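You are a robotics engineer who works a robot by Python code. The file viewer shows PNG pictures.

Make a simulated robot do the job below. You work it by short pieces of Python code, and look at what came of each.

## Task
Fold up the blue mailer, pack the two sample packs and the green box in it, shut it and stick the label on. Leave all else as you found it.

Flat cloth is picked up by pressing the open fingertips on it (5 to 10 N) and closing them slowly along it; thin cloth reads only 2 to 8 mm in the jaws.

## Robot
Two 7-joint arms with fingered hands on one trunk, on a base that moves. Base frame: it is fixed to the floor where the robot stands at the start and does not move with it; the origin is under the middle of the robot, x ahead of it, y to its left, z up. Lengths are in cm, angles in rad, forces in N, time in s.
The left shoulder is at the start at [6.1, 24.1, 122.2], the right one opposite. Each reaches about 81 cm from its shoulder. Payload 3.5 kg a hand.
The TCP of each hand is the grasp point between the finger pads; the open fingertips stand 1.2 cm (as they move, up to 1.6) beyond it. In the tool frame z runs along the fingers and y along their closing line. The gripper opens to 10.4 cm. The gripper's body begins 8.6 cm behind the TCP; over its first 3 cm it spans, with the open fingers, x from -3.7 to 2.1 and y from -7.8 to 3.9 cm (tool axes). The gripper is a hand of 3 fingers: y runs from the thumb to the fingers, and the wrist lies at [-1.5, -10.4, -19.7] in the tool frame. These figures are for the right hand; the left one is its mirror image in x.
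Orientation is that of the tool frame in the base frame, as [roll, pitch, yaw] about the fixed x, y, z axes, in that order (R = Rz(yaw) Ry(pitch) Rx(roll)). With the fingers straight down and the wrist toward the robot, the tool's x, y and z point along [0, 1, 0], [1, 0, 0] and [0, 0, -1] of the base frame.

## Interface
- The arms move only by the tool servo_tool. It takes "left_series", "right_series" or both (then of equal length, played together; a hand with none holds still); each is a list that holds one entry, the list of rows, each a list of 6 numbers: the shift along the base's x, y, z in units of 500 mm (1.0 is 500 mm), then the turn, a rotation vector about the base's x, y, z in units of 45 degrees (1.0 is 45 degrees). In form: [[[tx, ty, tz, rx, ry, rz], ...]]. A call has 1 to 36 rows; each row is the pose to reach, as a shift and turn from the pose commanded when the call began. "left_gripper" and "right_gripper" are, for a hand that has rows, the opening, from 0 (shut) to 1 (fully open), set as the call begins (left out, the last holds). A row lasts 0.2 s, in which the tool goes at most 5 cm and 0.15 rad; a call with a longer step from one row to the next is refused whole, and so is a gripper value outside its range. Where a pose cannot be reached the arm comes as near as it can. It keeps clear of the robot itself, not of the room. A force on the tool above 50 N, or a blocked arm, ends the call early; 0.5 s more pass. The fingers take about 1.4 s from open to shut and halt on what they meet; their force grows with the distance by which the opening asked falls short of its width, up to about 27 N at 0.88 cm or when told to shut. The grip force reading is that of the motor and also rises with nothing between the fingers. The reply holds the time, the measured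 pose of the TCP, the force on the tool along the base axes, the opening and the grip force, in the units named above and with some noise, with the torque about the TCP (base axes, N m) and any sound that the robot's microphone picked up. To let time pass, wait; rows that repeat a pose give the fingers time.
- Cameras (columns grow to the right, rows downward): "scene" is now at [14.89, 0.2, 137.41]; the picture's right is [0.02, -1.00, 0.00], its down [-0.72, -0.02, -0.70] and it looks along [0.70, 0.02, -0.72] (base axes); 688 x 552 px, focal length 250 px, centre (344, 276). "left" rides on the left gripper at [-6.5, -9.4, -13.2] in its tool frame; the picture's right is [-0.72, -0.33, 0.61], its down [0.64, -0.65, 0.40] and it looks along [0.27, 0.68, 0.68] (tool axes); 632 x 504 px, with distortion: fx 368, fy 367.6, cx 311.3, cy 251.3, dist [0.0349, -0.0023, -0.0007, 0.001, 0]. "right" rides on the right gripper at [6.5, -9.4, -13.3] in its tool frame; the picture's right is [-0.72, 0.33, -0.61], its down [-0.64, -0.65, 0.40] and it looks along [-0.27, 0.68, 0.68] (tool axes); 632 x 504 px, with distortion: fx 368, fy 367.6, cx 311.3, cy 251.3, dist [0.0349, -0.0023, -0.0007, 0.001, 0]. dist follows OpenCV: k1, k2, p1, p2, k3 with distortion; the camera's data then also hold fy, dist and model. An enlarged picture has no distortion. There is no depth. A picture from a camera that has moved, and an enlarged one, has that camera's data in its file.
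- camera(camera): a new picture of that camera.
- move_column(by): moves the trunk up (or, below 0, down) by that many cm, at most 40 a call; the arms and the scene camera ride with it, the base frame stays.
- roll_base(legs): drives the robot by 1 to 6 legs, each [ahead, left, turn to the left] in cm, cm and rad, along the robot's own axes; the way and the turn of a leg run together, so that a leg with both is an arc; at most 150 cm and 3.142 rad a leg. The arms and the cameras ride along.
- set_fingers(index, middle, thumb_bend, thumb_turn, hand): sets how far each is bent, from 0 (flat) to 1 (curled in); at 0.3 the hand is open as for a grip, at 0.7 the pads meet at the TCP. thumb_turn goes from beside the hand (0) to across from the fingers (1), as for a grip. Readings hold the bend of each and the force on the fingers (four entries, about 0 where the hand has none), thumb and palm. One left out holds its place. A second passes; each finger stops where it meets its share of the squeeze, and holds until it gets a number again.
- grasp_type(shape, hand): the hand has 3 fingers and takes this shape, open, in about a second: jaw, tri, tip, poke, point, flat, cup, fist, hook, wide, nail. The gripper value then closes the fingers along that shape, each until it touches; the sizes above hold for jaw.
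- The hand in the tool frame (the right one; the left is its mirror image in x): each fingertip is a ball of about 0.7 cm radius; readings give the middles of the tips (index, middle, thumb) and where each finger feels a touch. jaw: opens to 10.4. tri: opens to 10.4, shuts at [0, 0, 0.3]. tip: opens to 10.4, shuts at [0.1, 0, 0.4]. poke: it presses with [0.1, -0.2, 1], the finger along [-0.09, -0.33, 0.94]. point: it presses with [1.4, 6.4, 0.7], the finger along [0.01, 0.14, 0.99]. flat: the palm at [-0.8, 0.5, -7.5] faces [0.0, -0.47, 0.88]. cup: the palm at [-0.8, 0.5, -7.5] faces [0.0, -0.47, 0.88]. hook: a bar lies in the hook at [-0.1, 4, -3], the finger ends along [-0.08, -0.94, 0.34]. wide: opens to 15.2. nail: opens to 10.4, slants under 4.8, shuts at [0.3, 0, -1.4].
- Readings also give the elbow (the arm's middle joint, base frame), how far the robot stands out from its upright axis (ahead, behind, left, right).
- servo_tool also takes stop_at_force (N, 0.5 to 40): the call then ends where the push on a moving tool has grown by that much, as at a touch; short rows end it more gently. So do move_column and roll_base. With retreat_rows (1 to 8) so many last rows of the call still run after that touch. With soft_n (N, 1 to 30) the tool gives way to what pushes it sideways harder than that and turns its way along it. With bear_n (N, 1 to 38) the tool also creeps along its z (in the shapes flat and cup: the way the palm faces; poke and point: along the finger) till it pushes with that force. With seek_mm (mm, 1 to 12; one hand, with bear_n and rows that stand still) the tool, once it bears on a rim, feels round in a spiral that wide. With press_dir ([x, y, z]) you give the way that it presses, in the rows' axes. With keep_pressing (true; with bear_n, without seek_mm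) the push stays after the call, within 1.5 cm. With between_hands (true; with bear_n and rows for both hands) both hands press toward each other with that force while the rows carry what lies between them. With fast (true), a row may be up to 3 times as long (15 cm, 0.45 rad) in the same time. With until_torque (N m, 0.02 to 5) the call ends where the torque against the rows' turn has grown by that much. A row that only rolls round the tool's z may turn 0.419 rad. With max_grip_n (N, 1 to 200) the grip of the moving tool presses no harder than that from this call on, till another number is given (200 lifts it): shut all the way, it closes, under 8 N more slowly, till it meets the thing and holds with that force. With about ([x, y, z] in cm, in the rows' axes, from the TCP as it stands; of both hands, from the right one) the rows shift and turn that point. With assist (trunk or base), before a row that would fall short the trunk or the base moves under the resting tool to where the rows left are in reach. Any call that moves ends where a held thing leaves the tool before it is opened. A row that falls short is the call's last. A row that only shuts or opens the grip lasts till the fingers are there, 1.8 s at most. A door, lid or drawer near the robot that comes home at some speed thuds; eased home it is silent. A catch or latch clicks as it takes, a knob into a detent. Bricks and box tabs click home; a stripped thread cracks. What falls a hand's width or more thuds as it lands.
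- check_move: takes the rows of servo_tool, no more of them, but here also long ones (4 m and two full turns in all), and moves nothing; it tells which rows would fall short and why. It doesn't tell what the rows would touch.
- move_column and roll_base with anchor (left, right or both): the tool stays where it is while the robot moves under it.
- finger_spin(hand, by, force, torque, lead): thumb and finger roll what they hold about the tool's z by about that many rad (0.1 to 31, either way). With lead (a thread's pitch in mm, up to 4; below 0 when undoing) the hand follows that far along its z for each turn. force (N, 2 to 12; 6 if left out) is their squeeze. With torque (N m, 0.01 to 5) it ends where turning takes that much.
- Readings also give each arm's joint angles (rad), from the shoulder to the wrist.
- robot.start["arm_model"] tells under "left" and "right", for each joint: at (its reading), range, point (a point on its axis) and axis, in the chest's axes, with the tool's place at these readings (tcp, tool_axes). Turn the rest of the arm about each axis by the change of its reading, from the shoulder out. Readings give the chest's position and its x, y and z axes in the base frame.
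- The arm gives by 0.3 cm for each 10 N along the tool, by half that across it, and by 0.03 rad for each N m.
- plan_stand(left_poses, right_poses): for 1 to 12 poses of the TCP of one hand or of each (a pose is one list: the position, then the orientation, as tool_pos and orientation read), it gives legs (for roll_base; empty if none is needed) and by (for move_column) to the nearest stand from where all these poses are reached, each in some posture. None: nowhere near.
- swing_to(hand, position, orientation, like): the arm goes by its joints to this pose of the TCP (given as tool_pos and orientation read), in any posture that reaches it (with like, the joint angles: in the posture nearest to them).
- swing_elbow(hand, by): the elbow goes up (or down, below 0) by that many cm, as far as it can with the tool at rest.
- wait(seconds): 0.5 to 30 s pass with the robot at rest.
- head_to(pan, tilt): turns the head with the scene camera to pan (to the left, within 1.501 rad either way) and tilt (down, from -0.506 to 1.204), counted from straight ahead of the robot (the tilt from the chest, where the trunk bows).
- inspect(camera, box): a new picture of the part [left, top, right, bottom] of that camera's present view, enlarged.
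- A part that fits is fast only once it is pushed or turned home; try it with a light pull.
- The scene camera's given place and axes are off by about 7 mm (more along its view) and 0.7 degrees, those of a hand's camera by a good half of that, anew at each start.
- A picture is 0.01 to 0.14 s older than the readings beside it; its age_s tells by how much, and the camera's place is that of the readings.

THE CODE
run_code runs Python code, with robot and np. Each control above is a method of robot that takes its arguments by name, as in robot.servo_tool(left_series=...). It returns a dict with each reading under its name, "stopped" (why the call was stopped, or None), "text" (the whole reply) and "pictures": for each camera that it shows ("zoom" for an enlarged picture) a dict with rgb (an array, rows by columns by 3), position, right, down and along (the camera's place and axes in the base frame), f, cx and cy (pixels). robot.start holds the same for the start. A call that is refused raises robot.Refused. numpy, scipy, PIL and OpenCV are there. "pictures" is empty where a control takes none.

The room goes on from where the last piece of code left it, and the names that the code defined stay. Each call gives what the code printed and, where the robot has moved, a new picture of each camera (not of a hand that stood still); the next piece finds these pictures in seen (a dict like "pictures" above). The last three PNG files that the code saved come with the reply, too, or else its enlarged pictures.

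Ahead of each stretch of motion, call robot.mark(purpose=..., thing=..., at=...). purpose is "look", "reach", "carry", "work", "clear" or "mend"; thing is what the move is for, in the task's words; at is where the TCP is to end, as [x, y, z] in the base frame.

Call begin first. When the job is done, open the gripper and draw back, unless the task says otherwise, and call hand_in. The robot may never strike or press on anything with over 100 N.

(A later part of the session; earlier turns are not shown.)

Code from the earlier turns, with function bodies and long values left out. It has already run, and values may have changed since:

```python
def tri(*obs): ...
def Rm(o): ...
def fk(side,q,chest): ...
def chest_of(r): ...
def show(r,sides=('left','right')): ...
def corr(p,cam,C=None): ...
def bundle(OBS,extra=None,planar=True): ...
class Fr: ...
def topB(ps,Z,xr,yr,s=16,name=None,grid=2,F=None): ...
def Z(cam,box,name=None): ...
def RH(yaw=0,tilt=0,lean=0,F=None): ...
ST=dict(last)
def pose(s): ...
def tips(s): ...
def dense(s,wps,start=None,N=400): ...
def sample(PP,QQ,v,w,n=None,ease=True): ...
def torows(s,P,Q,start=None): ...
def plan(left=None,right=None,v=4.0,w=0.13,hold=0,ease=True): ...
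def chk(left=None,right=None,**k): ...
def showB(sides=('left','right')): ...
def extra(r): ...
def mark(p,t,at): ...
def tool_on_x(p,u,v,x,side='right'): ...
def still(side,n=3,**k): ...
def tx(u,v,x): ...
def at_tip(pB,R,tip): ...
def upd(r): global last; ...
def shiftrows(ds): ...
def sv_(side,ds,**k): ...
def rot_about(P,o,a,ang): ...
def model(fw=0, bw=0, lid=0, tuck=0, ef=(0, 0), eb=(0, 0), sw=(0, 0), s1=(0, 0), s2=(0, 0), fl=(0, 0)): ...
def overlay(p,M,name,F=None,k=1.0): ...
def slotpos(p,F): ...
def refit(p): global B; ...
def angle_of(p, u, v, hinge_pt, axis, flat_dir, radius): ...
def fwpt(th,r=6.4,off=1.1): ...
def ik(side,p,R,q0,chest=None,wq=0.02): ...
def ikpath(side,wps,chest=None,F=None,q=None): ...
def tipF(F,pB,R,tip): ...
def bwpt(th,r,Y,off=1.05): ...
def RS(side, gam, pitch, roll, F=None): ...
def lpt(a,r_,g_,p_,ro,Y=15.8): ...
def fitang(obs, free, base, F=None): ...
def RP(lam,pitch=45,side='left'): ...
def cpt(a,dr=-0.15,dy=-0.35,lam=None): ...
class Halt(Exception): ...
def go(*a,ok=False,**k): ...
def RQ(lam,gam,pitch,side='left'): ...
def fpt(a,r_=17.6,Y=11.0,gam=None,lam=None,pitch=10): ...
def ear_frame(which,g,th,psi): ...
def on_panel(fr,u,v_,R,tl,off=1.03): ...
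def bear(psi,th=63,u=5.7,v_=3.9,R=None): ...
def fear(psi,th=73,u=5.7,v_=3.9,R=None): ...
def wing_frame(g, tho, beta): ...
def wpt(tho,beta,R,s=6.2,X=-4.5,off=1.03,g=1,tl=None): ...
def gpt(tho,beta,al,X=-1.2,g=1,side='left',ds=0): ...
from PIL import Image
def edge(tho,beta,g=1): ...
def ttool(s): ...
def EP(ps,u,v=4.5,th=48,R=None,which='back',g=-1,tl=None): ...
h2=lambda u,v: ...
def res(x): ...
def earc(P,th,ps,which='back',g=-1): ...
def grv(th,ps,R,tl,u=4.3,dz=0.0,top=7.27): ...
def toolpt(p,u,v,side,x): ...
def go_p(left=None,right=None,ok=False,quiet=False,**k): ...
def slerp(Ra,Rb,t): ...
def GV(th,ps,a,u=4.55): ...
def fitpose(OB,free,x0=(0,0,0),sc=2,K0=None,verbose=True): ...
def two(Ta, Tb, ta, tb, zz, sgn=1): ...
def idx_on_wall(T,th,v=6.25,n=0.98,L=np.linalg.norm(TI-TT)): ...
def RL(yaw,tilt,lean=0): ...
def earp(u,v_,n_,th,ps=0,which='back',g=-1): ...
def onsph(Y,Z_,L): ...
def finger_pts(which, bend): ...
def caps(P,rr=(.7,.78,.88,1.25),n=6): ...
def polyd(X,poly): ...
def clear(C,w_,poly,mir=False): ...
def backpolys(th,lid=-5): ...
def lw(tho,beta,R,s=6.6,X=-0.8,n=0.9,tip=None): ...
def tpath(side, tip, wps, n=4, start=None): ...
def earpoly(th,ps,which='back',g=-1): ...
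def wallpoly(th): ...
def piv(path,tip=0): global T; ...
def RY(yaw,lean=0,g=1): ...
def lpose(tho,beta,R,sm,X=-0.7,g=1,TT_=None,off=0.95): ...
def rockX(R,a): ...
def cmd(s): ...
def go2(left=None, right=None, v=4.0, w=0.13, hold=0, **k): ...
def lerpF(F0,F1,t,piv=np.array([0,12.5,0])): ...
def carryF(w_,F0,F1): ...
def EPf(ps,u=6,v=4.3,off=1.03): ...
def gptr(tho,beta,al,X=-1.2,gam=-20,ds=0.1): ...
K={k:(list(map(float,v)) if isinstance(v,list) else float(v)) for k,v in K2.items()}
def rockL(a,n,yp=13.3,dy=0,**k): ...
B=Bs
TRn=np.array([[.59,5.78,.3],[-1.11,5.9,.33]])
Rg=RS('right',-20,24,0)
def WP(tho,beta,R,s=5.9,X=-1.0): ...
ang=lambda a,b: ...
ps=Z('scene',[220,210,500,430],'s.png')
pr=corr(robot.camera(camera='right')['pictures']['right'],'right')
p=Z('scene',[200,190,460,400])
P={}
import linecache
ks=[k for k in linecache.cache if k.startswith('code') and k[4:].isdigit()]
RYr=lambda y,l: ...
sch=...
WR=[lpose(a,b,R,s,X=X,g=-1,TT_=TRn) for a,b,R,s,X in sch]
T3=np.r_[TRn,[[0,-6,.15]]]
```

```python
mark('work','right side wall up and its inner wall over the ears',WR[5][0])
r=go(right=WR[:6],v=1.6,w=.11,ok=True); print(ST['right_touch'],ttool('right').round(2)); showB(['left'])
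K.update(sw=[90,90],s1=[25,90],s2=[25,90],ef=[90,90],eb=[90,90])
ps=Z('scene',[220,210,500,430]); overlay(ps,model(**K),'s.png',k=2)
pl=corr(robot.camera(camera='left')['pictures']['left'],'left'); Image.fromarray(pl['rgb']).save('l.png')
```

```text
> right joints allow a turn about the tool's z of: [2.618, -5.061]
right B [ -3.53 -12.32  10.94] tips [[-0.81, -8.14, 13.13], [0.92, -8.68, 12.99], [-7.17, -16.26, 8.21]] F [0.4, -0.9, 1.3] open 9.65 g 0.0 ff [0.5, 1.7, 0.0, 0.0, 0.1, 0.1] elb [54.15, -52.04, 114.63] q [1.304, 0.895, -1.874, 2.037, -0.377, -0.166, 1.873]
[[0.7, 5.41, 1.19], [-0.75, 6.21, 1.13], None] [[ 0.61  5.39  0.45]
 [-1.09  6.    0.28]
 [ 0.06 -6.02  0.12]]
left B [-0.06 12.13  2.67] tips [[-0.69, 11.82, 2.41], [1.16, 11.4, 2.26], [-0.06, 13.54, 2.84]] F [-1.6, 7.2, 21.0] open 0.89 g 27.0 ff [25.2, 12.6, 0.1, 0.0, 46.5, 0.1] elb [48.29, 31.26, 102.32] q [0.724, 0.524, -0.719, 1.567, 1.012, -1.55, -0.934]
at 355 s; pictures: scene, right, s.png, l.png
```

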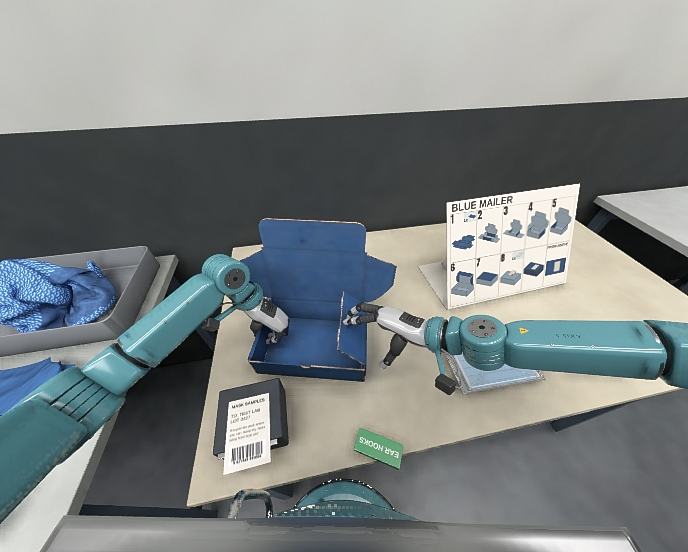

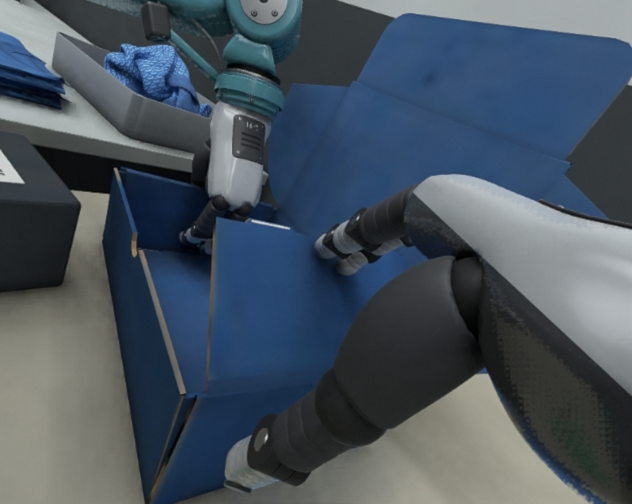

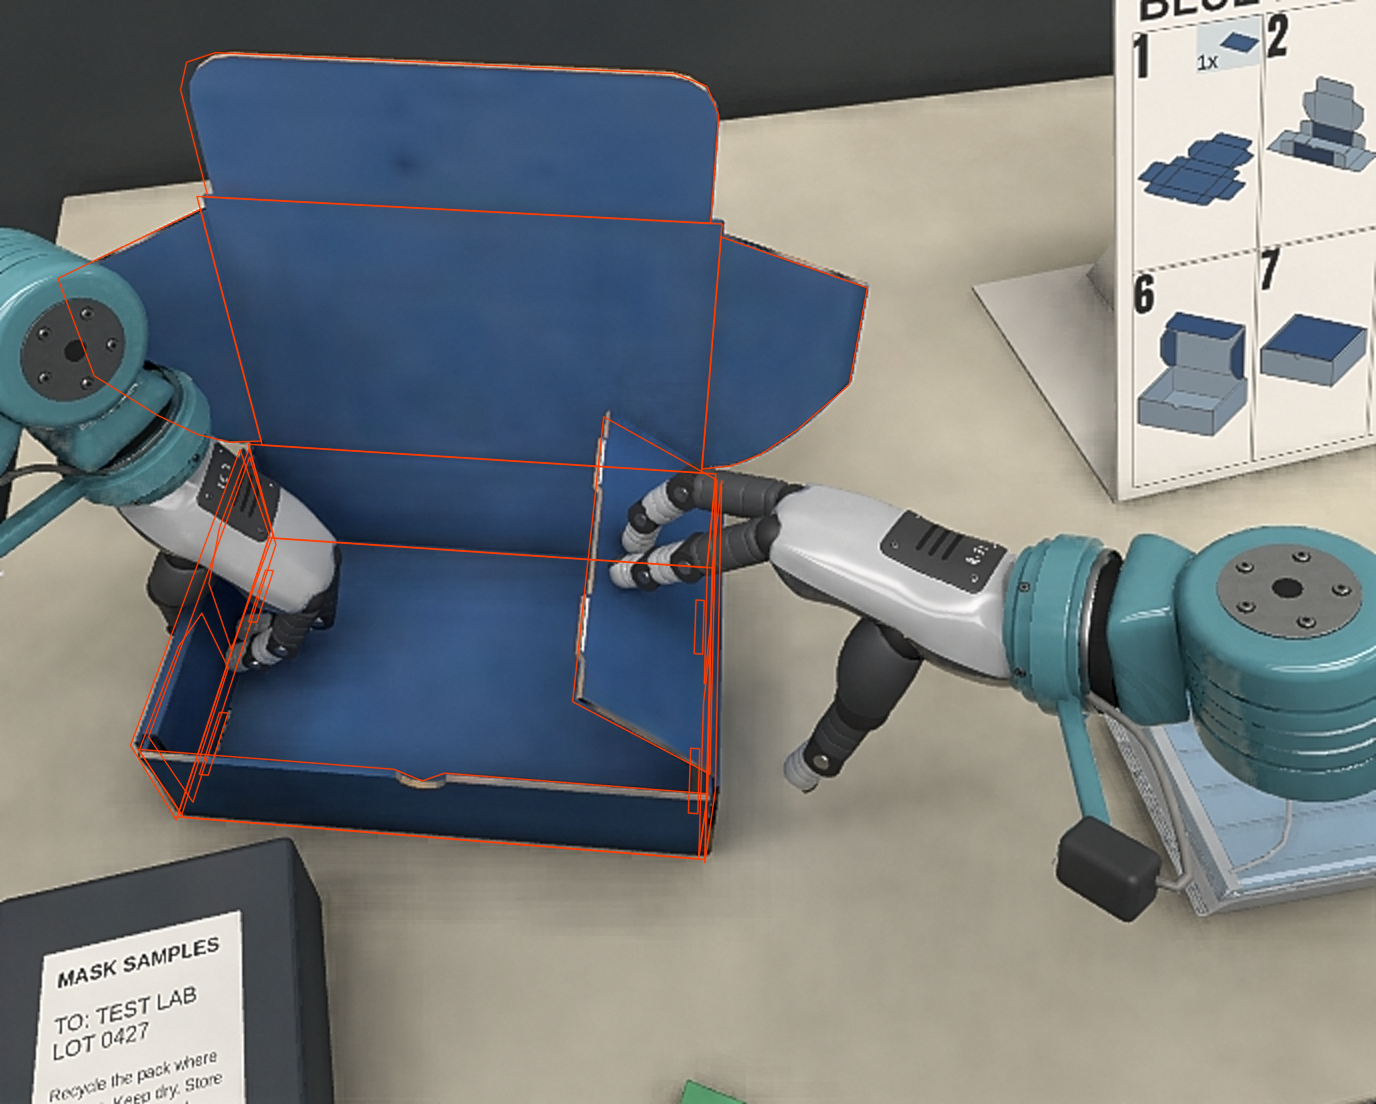

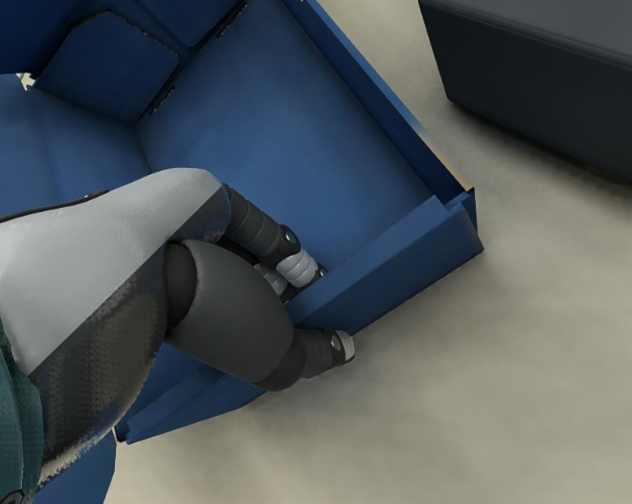

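```python
mark('work','roll the right inner wall down over the ears',WR[-1][0])
r=go(right=WR[6:],v=1.4,w=.11,ok=True); print(ST['right_touch'],ttool('right').round(2)); showB(['left'])
K.update(s1=[68,90],s2=[68,90])
ps=Z('scene',[220,210,500,430]); overlay(ps,model(**K),'s.png',k=2)
pl=Z('left',[0,0,400,200],'l.png')
```

```text
> right joints allow a turn about the tool's z of: [3.142, -6.109]
right B [ -0.57 -13.09   4.89] tips [[-1.22, -7.13, 4.7], [0.54, -7.01, 4.54], [-0.63, -19.11, 4.77]] F [0.1, 1.0, 3.5] open 9.7 g 0.1 ff [0.7, 1.6, 0.1, 0.0, 0.0, 0.0] elb [63.56, -37.32, 125.1] q [1.834, 0.321, -2.473, 1.635, -0.3, 0.223, 1.766]
[[0.59, 5.63, 0.71], [-1.11, 5.77, 0.81], None] [[ 0.65  5.96  0.19]
 [-1.11  6.08  0.35]
 [ 0.06 -6.02  0.12]]
left B [-0.06 12.12  2.66] tips [[-0.69, 11.81, 2.4], [1.16, 11.39, 2.25], [-0.06, 13.53, 2.83]] F [-0.5, 7.8, 20.7] open 0.88 g 27.5 ff [25.2, 12.6, 0.0, 0.1, 45.9, 0.0] elb [48.08, 31.31, 102.2] q [0.726, 0.524, -0.719, 1.569, 1.012, -1.552, -0.932]
at 359 s; pictures: scene, right, s.png, l.png
```

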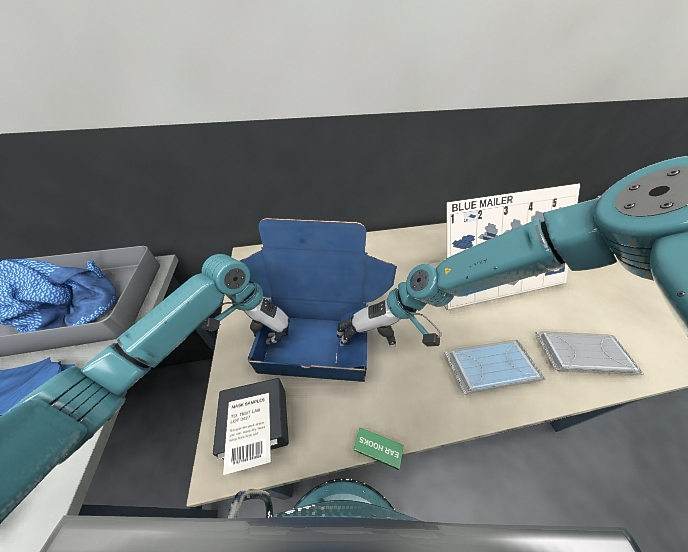

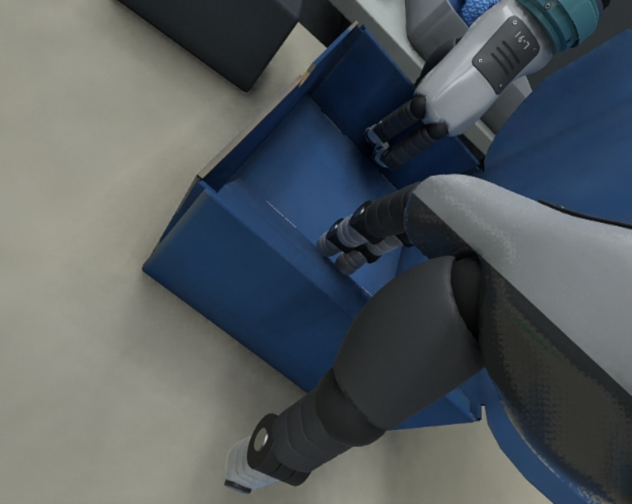

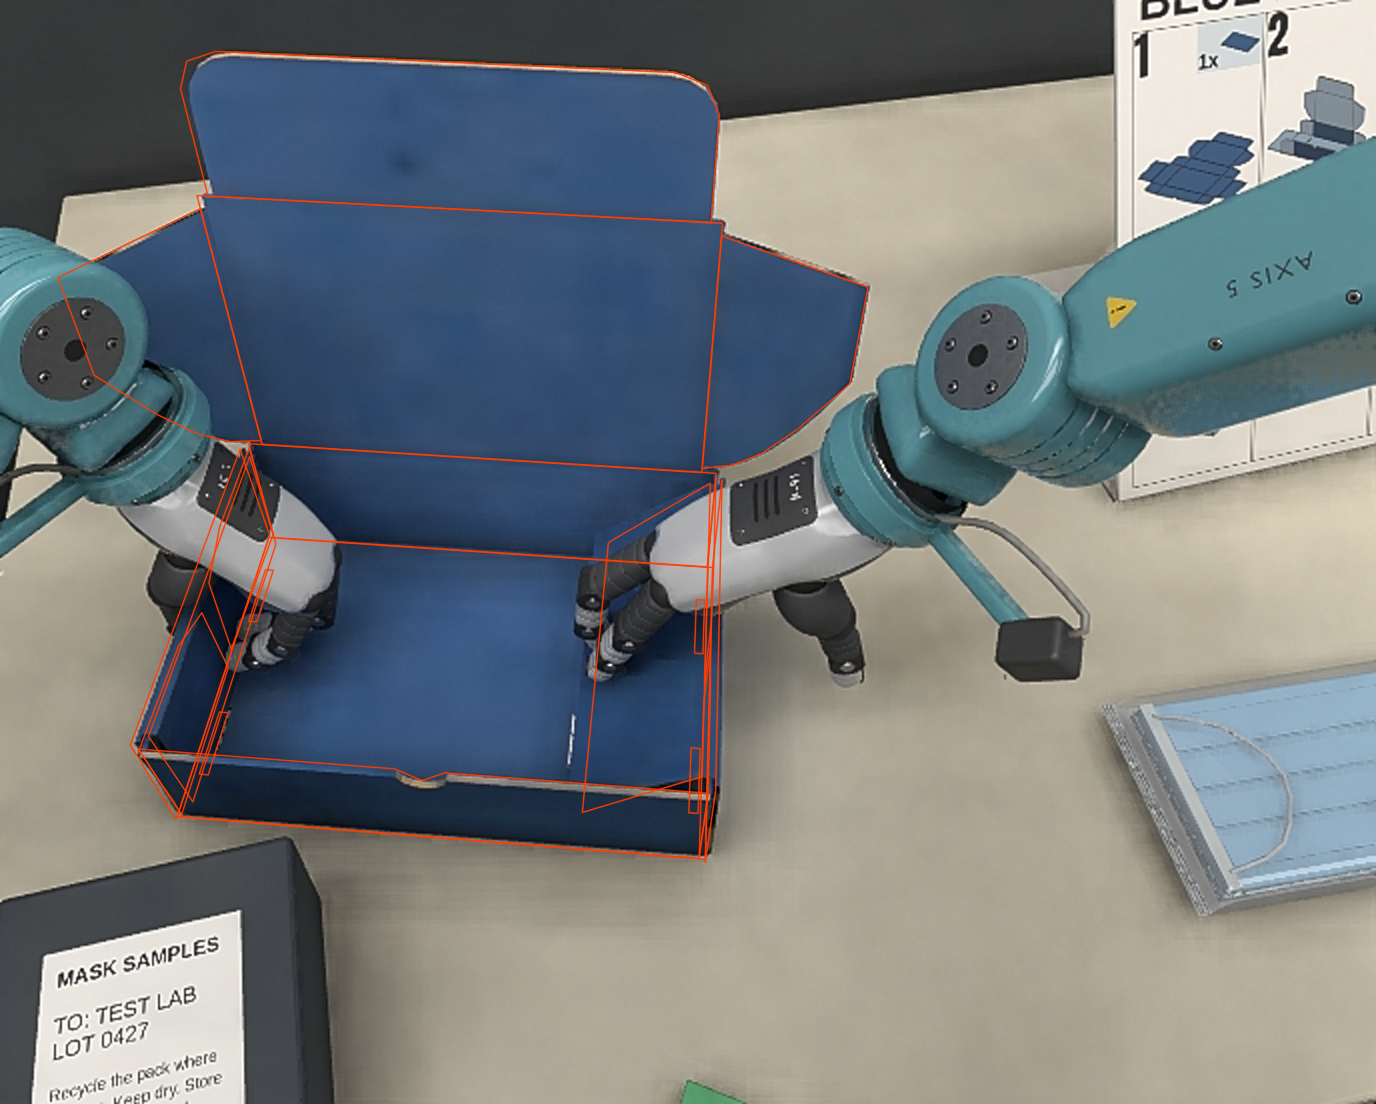

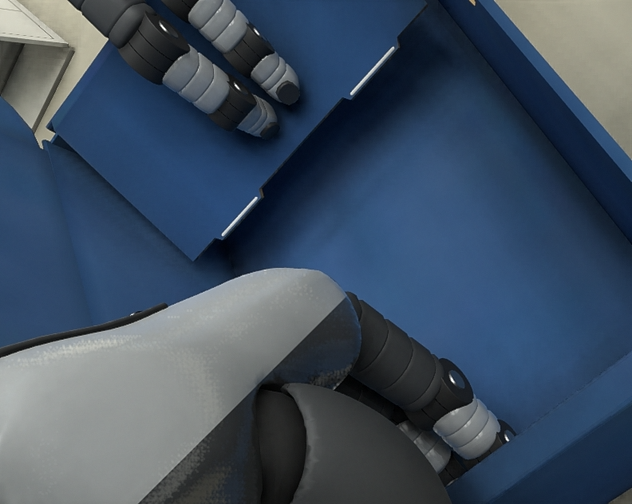

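```python
FM=(TRn[0]+TRn[1])/2
W=tpath('right',FM,[((-.1,-8.1,3.3),RYr(90,-10)),((0,-9.2,2.45),RYr(90,-20)),((0,-10.2,2.35),RYr(90,-26)),((0,-11.0,2.55),RYr(90,-30)),((0,-11.5,2.7),RYr(90,-31))],n=1)
ikpath('right',W); r=robot.check_move(**plan(None,W,v=.8,w=.07)); print(r['text'])
mark('work','press the right inner wall out against the ears',W[-1][0])
r=go(right=W,v=.8,w=.07,stop_at_force=24,ok=True); print(ST['right_touch'],ttool('right').round(2)); showB(['left'])
K.update(s1=[90,90],s2=[90,90])
ps=Z('scene',[290,280,410,390]); overlay(ps,model(**K),'s.png',k=2)
pl=Z('left',[80,0,330,150],'l.png')
```

```text
tcp [ -0.4 -13.8   4.6] err 0.0 0 q [ 1.91  0.19 -2.55  1.62 -0.62  0.26  2.21] elb [ -7. -36.  47.] wr [  1. -21.  26.] d 44
tcp [ -0.3 -14.6   4.7] err 0.0 0 q [ 1.93  0.1  -2.55  1.58 -0.9   0.39  2.55] elb [ -7. -34.  48.] wr [  1. -18.  27.] d 45
tcp [ -0.3 -15.3   5.2] err 0.0 0 q [ 1.95  0.05 -2.55  1.56 -0.96  0.49  2.66] elb [ -8. -32.  49.] wr [  1. -16.  27.] d 45
tcp [ -0.3 -15.9   5.7] err 0.0 0 q [ 1.96  0.02 -2.55  1.55 -0.98  0.55  2.7 ] elb [ -8. -31.  49.] wr [  1. -15.  28.] d 45
tcp [ -0.3 -16.3   6. ] err 0.0 0 q [ 1.97  0.02 -2.55  1.56 -0.99  0.57  2.71] elb [ -8. -31.  49.] wr [  1. -15.  28.] d 45
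every row is in reach
right fingertips at the last pose, as now bent (base frame): [[70.7, -8.8, 82.9], [72.4, -8.8, 82.8], [71.1, -18.8, 89.2]]
  > right joints allow a turn about the tool's z of: [0.0, -1.222]
right B [  0.04 -15.79   5.87] tips [[-0.43, -10.78, 2.63], [1.18, -10.62, 2.42], [-0.07, -21.04, 8.83]] F [-0.6, 11.8, -3.0] open 9.85 g 0.2 ff [7.9, 2.0, 0.0, 0.1, 0.0, 0.1] elb [63.25, -28.35, 129.54] q [1.963, 0.01, -2.541, 1.546, -1.0, 0.564, 2.719]
[[0.5, 5.74, 0.43], [-1.14, 5.77, 0.72], None] [[ 0.51  5.96  0.24]
 [-1.09  6.22  0.35]
 [ 0.06 -6.02  0.12]]
left B [-0.01 11.76  2.64] tips [[-0.68, 11.28, 2.3], [1.21, 11.03, 2.23], [-0.01, 13.17, 2.82]] F [-0.5, -3.5, 21.4] open 0.87 g 27.1 ff [27.4, 14.3, 0.0, 0.0, 38.6, 0.0] elb [48.26, 31.05, 102.14] q [0.728, 0.517, -0.726, 1.573, 1.007, -1.552, -0.923]
at 365 s; pictures: scene, right, left, s.png, l.png
```

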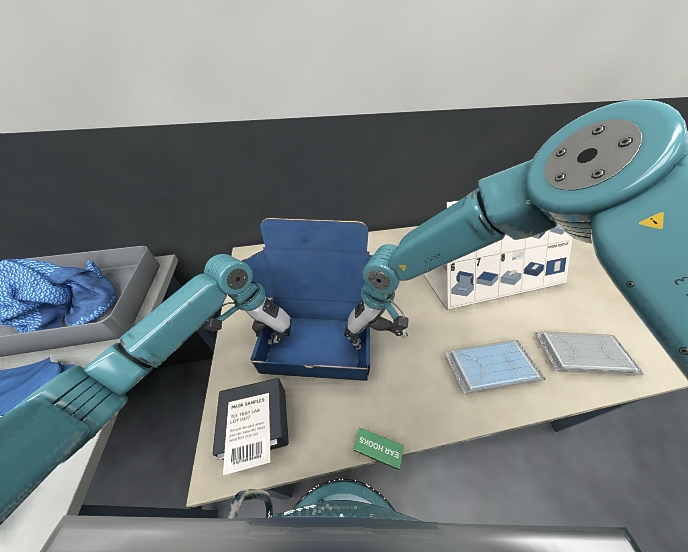

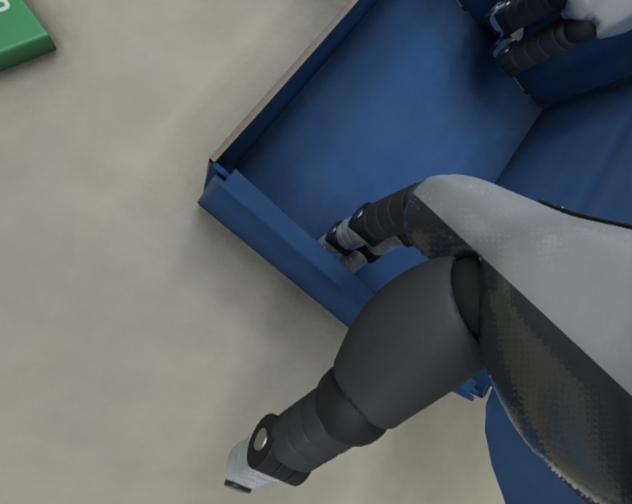

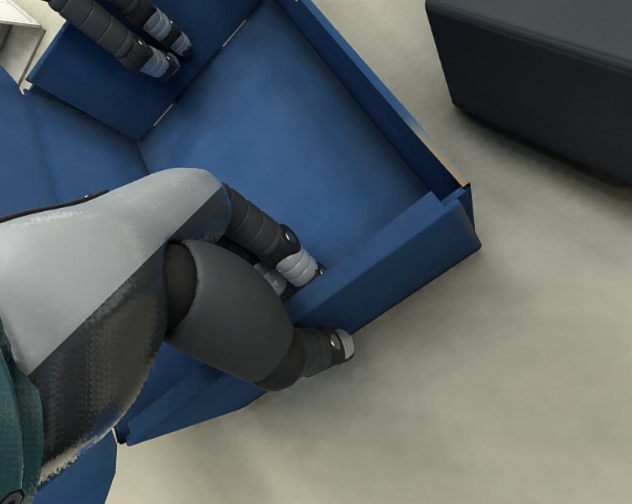

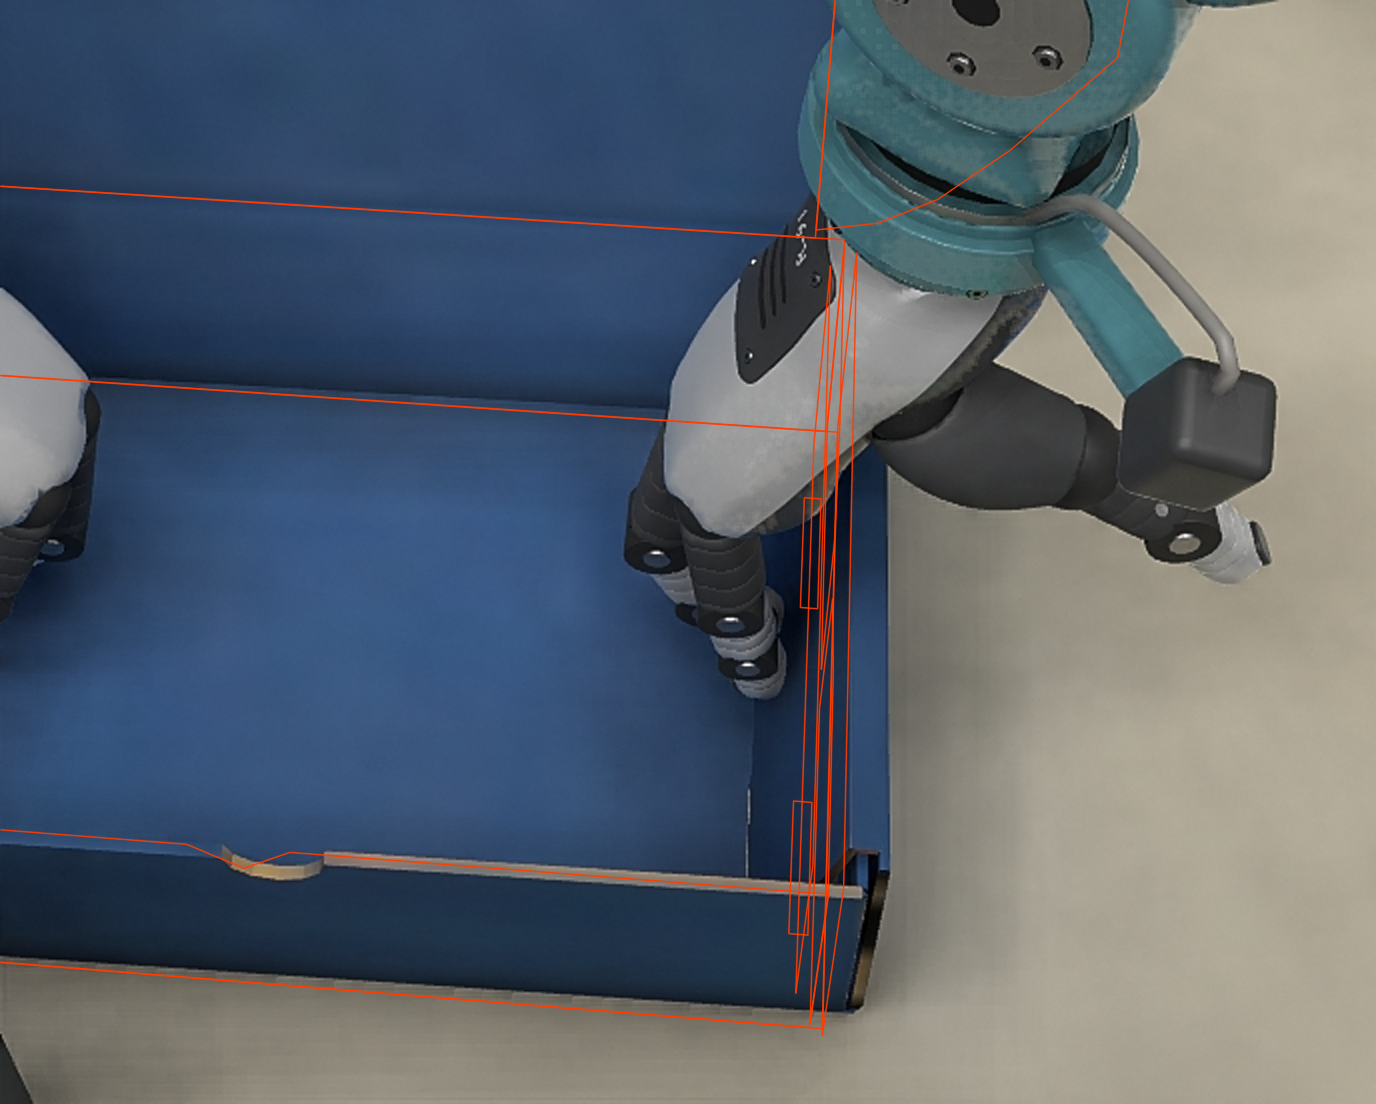

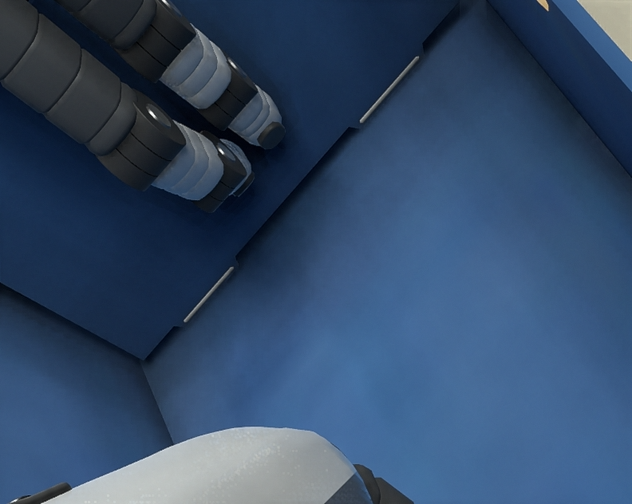

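```python
r=sv_('right',[[0,-.25,.2],[0,-.5,.4],[0,-.8,.55],[0,-1.1,.65],[0,-1.4,.7],[0,-1.7,.7],[0,-2.0,.7],[0,-2.2,.7],[0,-2.2,.7]],stop_at_force=16); showB(['left'])
ps=Z('scene',[290,280,410,390],'s.png')
pl=Z('left',[80,0,330,150],'l.png')
```

```text
> right joints allow a turn about the tool's z of: [0.0, -1.571]
right B [ -0.26 -17.81   6.61] tips [[-0.82, -12.71, 3.45], [0.85, -12.61, 3.18], [-0.34, -23.07, 9.54]] F [0.5, 16.5, -5.2] open 9.77 g 0.0 ff [10.4, 6.6, 0.1, 0.0, 0.0, 0.0] elb [63.83, -32.97, 127.55] q [1.888, 0.18, -2.386, 1.59, -1.25, 0.696, 2.813]
touch [[0.64, 5.73, 0.44], [-1.1, 5.82, 0.63], None]
left B [-0.11 11.47  2.46] tips [[-0.76, 10.79, 1.94], [1.01, 10.68, 1.82], [-0.17, 12.64, 2.64]] F [-2.0, -10.6, 22.4] open 0.83 g 27.1 ff [29.0, 14.5, 0.0, 0.0, 32.9, 0.1] elb [48.45, 30.78, 102.45] q [0.73, 0.504, -0.737, 1.559, 0.997, -1.545, -0.923]
at 370 s; pictures: scene, right, left, s.png, l.png
```

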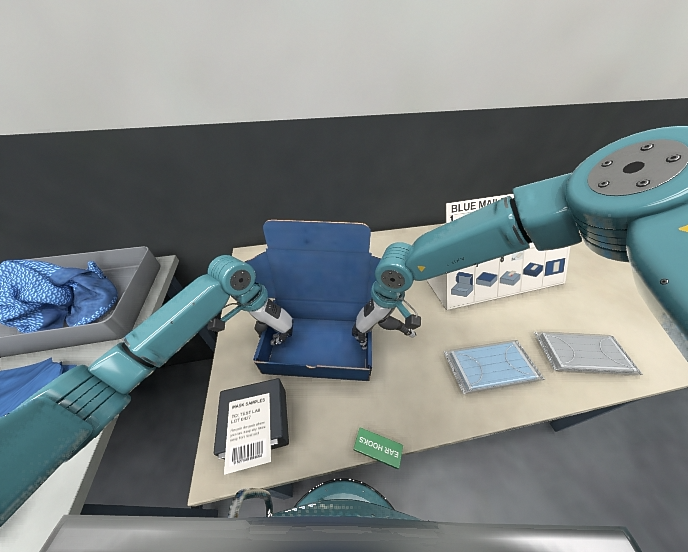

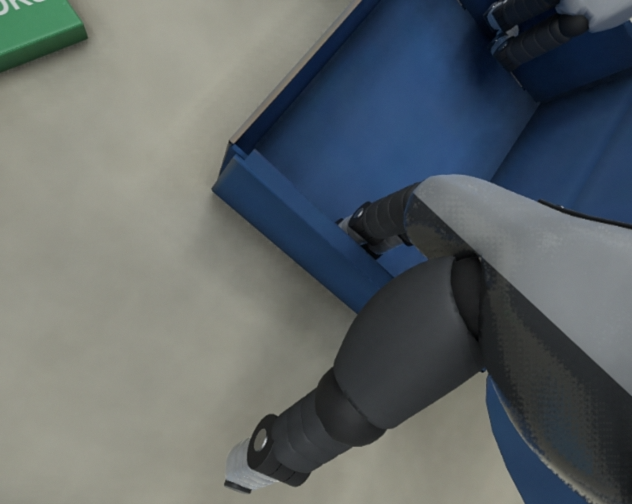

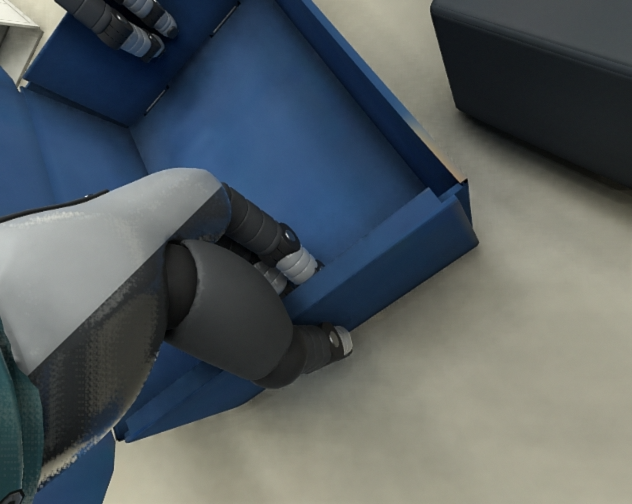

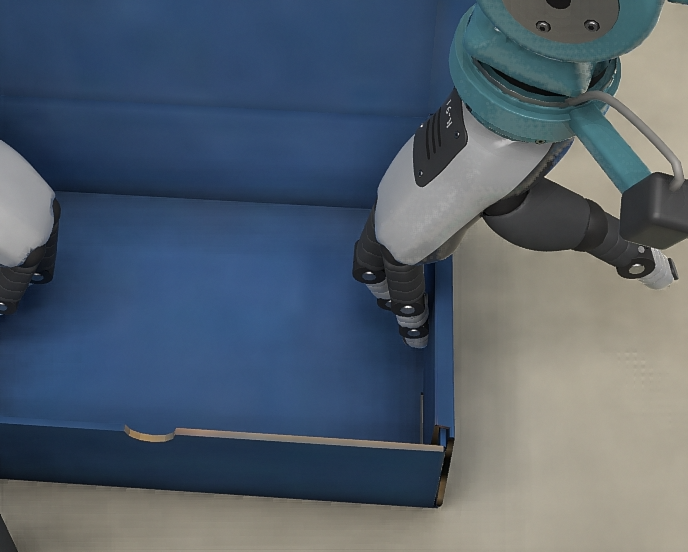

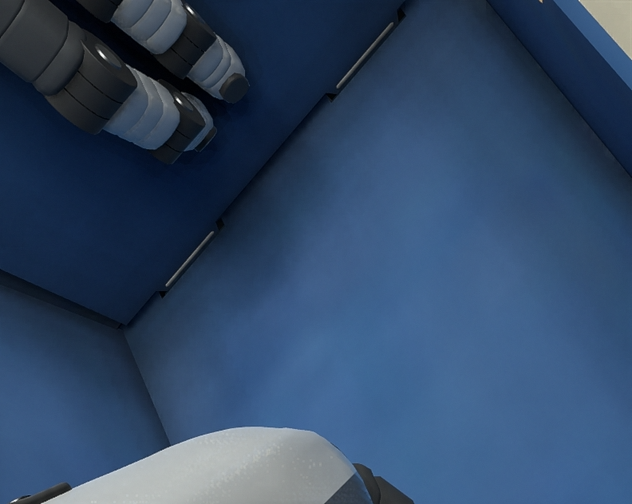

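```python
mark('work','press the right inner wall down till its tabs click',pose('right')[0]-[0,0,1.4])
r=sv_('right',[[0,0,-.3],[0,0,-.6],[0,0,-.9],[0,0,-1.2],[0,0,-1.45],[0,0,-1.65],[0,0,-1.65]]); showB(['left'])
pl=Z('left',[80,0,330,150],'l.png')
```

```text
> right joints allow a turn about the tool's z of: [0.0, -1.396]
  > heard: click, click
right B [  0.09 -17.43   5.63] tips [[-0.47, -12.66, 2.64], [1.29, -12.61, 2.54], [0.01, -22.78, 8.4]] F [-0.1, 16.9, 12.1] open 9.34 g 0.1 ff [11.2, 6.5, 0.0, 0.1, 0.1, 0.0] elb [63.84, -34.72, 125.11] q [1.801, 0.253, -2.271, 1.585, -1.382, 0.763, 2.841]
touch [[0.59, 5.17, 0.4], [-1.14, 5.36, 0.54], None]
left B [-0.11 11.43  2.47] tips [[-0.76, 10.75, 1.95], [1.01, 10.64, 1.83], [-0.26, 12.55, 2.64]] F [0.6, -11.6, 21.2] open 0.83 g 27.1 ff [29.3, 14.3, 0.0, 0.0, 32.3, 0.0] elb [48.79, 30.88, 102.4] q [0.733, 0.506, -0.735, 1.566, 0.998, -1.552, -0.918]
at 372 s; pictures: scene, right, l.png
```

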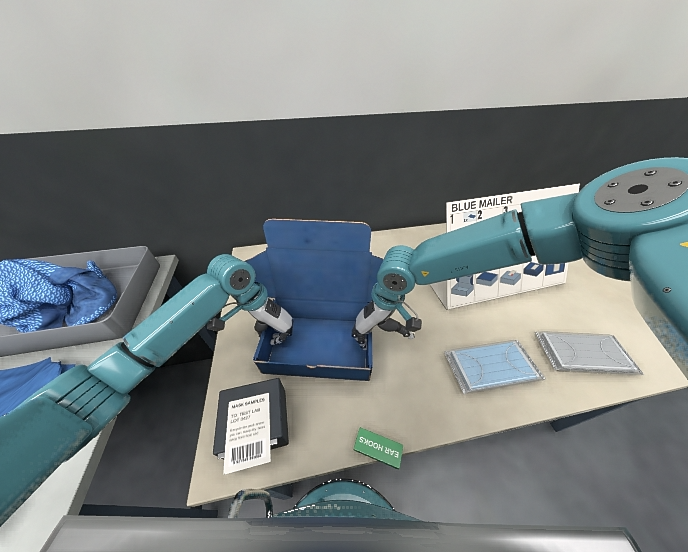

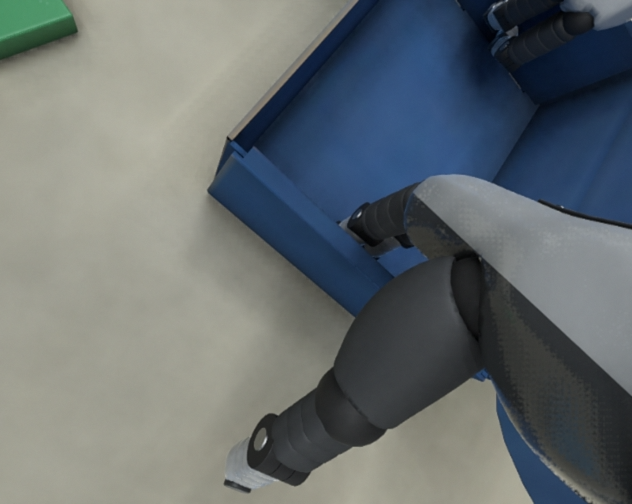

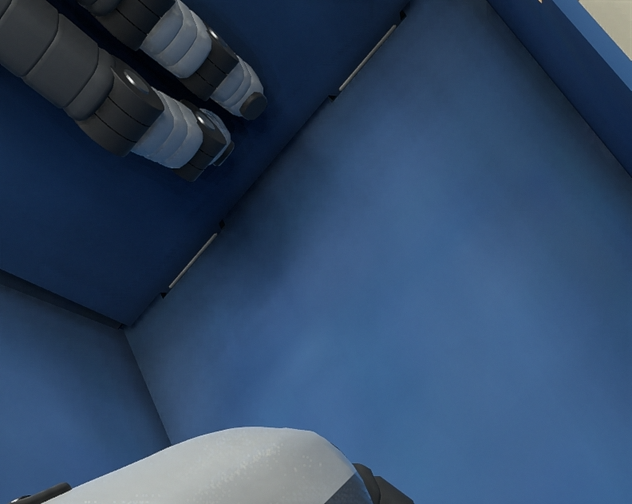

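```python
ps=Z('scene',[220,200,420,400])
pl=corr(robot.camera(camera='left')['pictures']['left'],'left')
Bt=Fr(*B.w([0.1,-1.25,0])[:2],B.h,B.o[2])
overlay(ps,model(**K),'s.png',F=Bt,k=2)
overlay(pl,model(**K),'l.png',F=Bt,k=2)
print(K)
```

```text
{'fw': 88.54983605251124, 'bw': 85.544790169678, 'lid': 0.0, 'fl': [0.0, 22.0], 'eb': [90, 90], 'ef': [90, 90], 'sw': [90, 90], 's1': [90, 90], 's2': [90, 90]}
at 374 s; pictures: s.png, l.png
```

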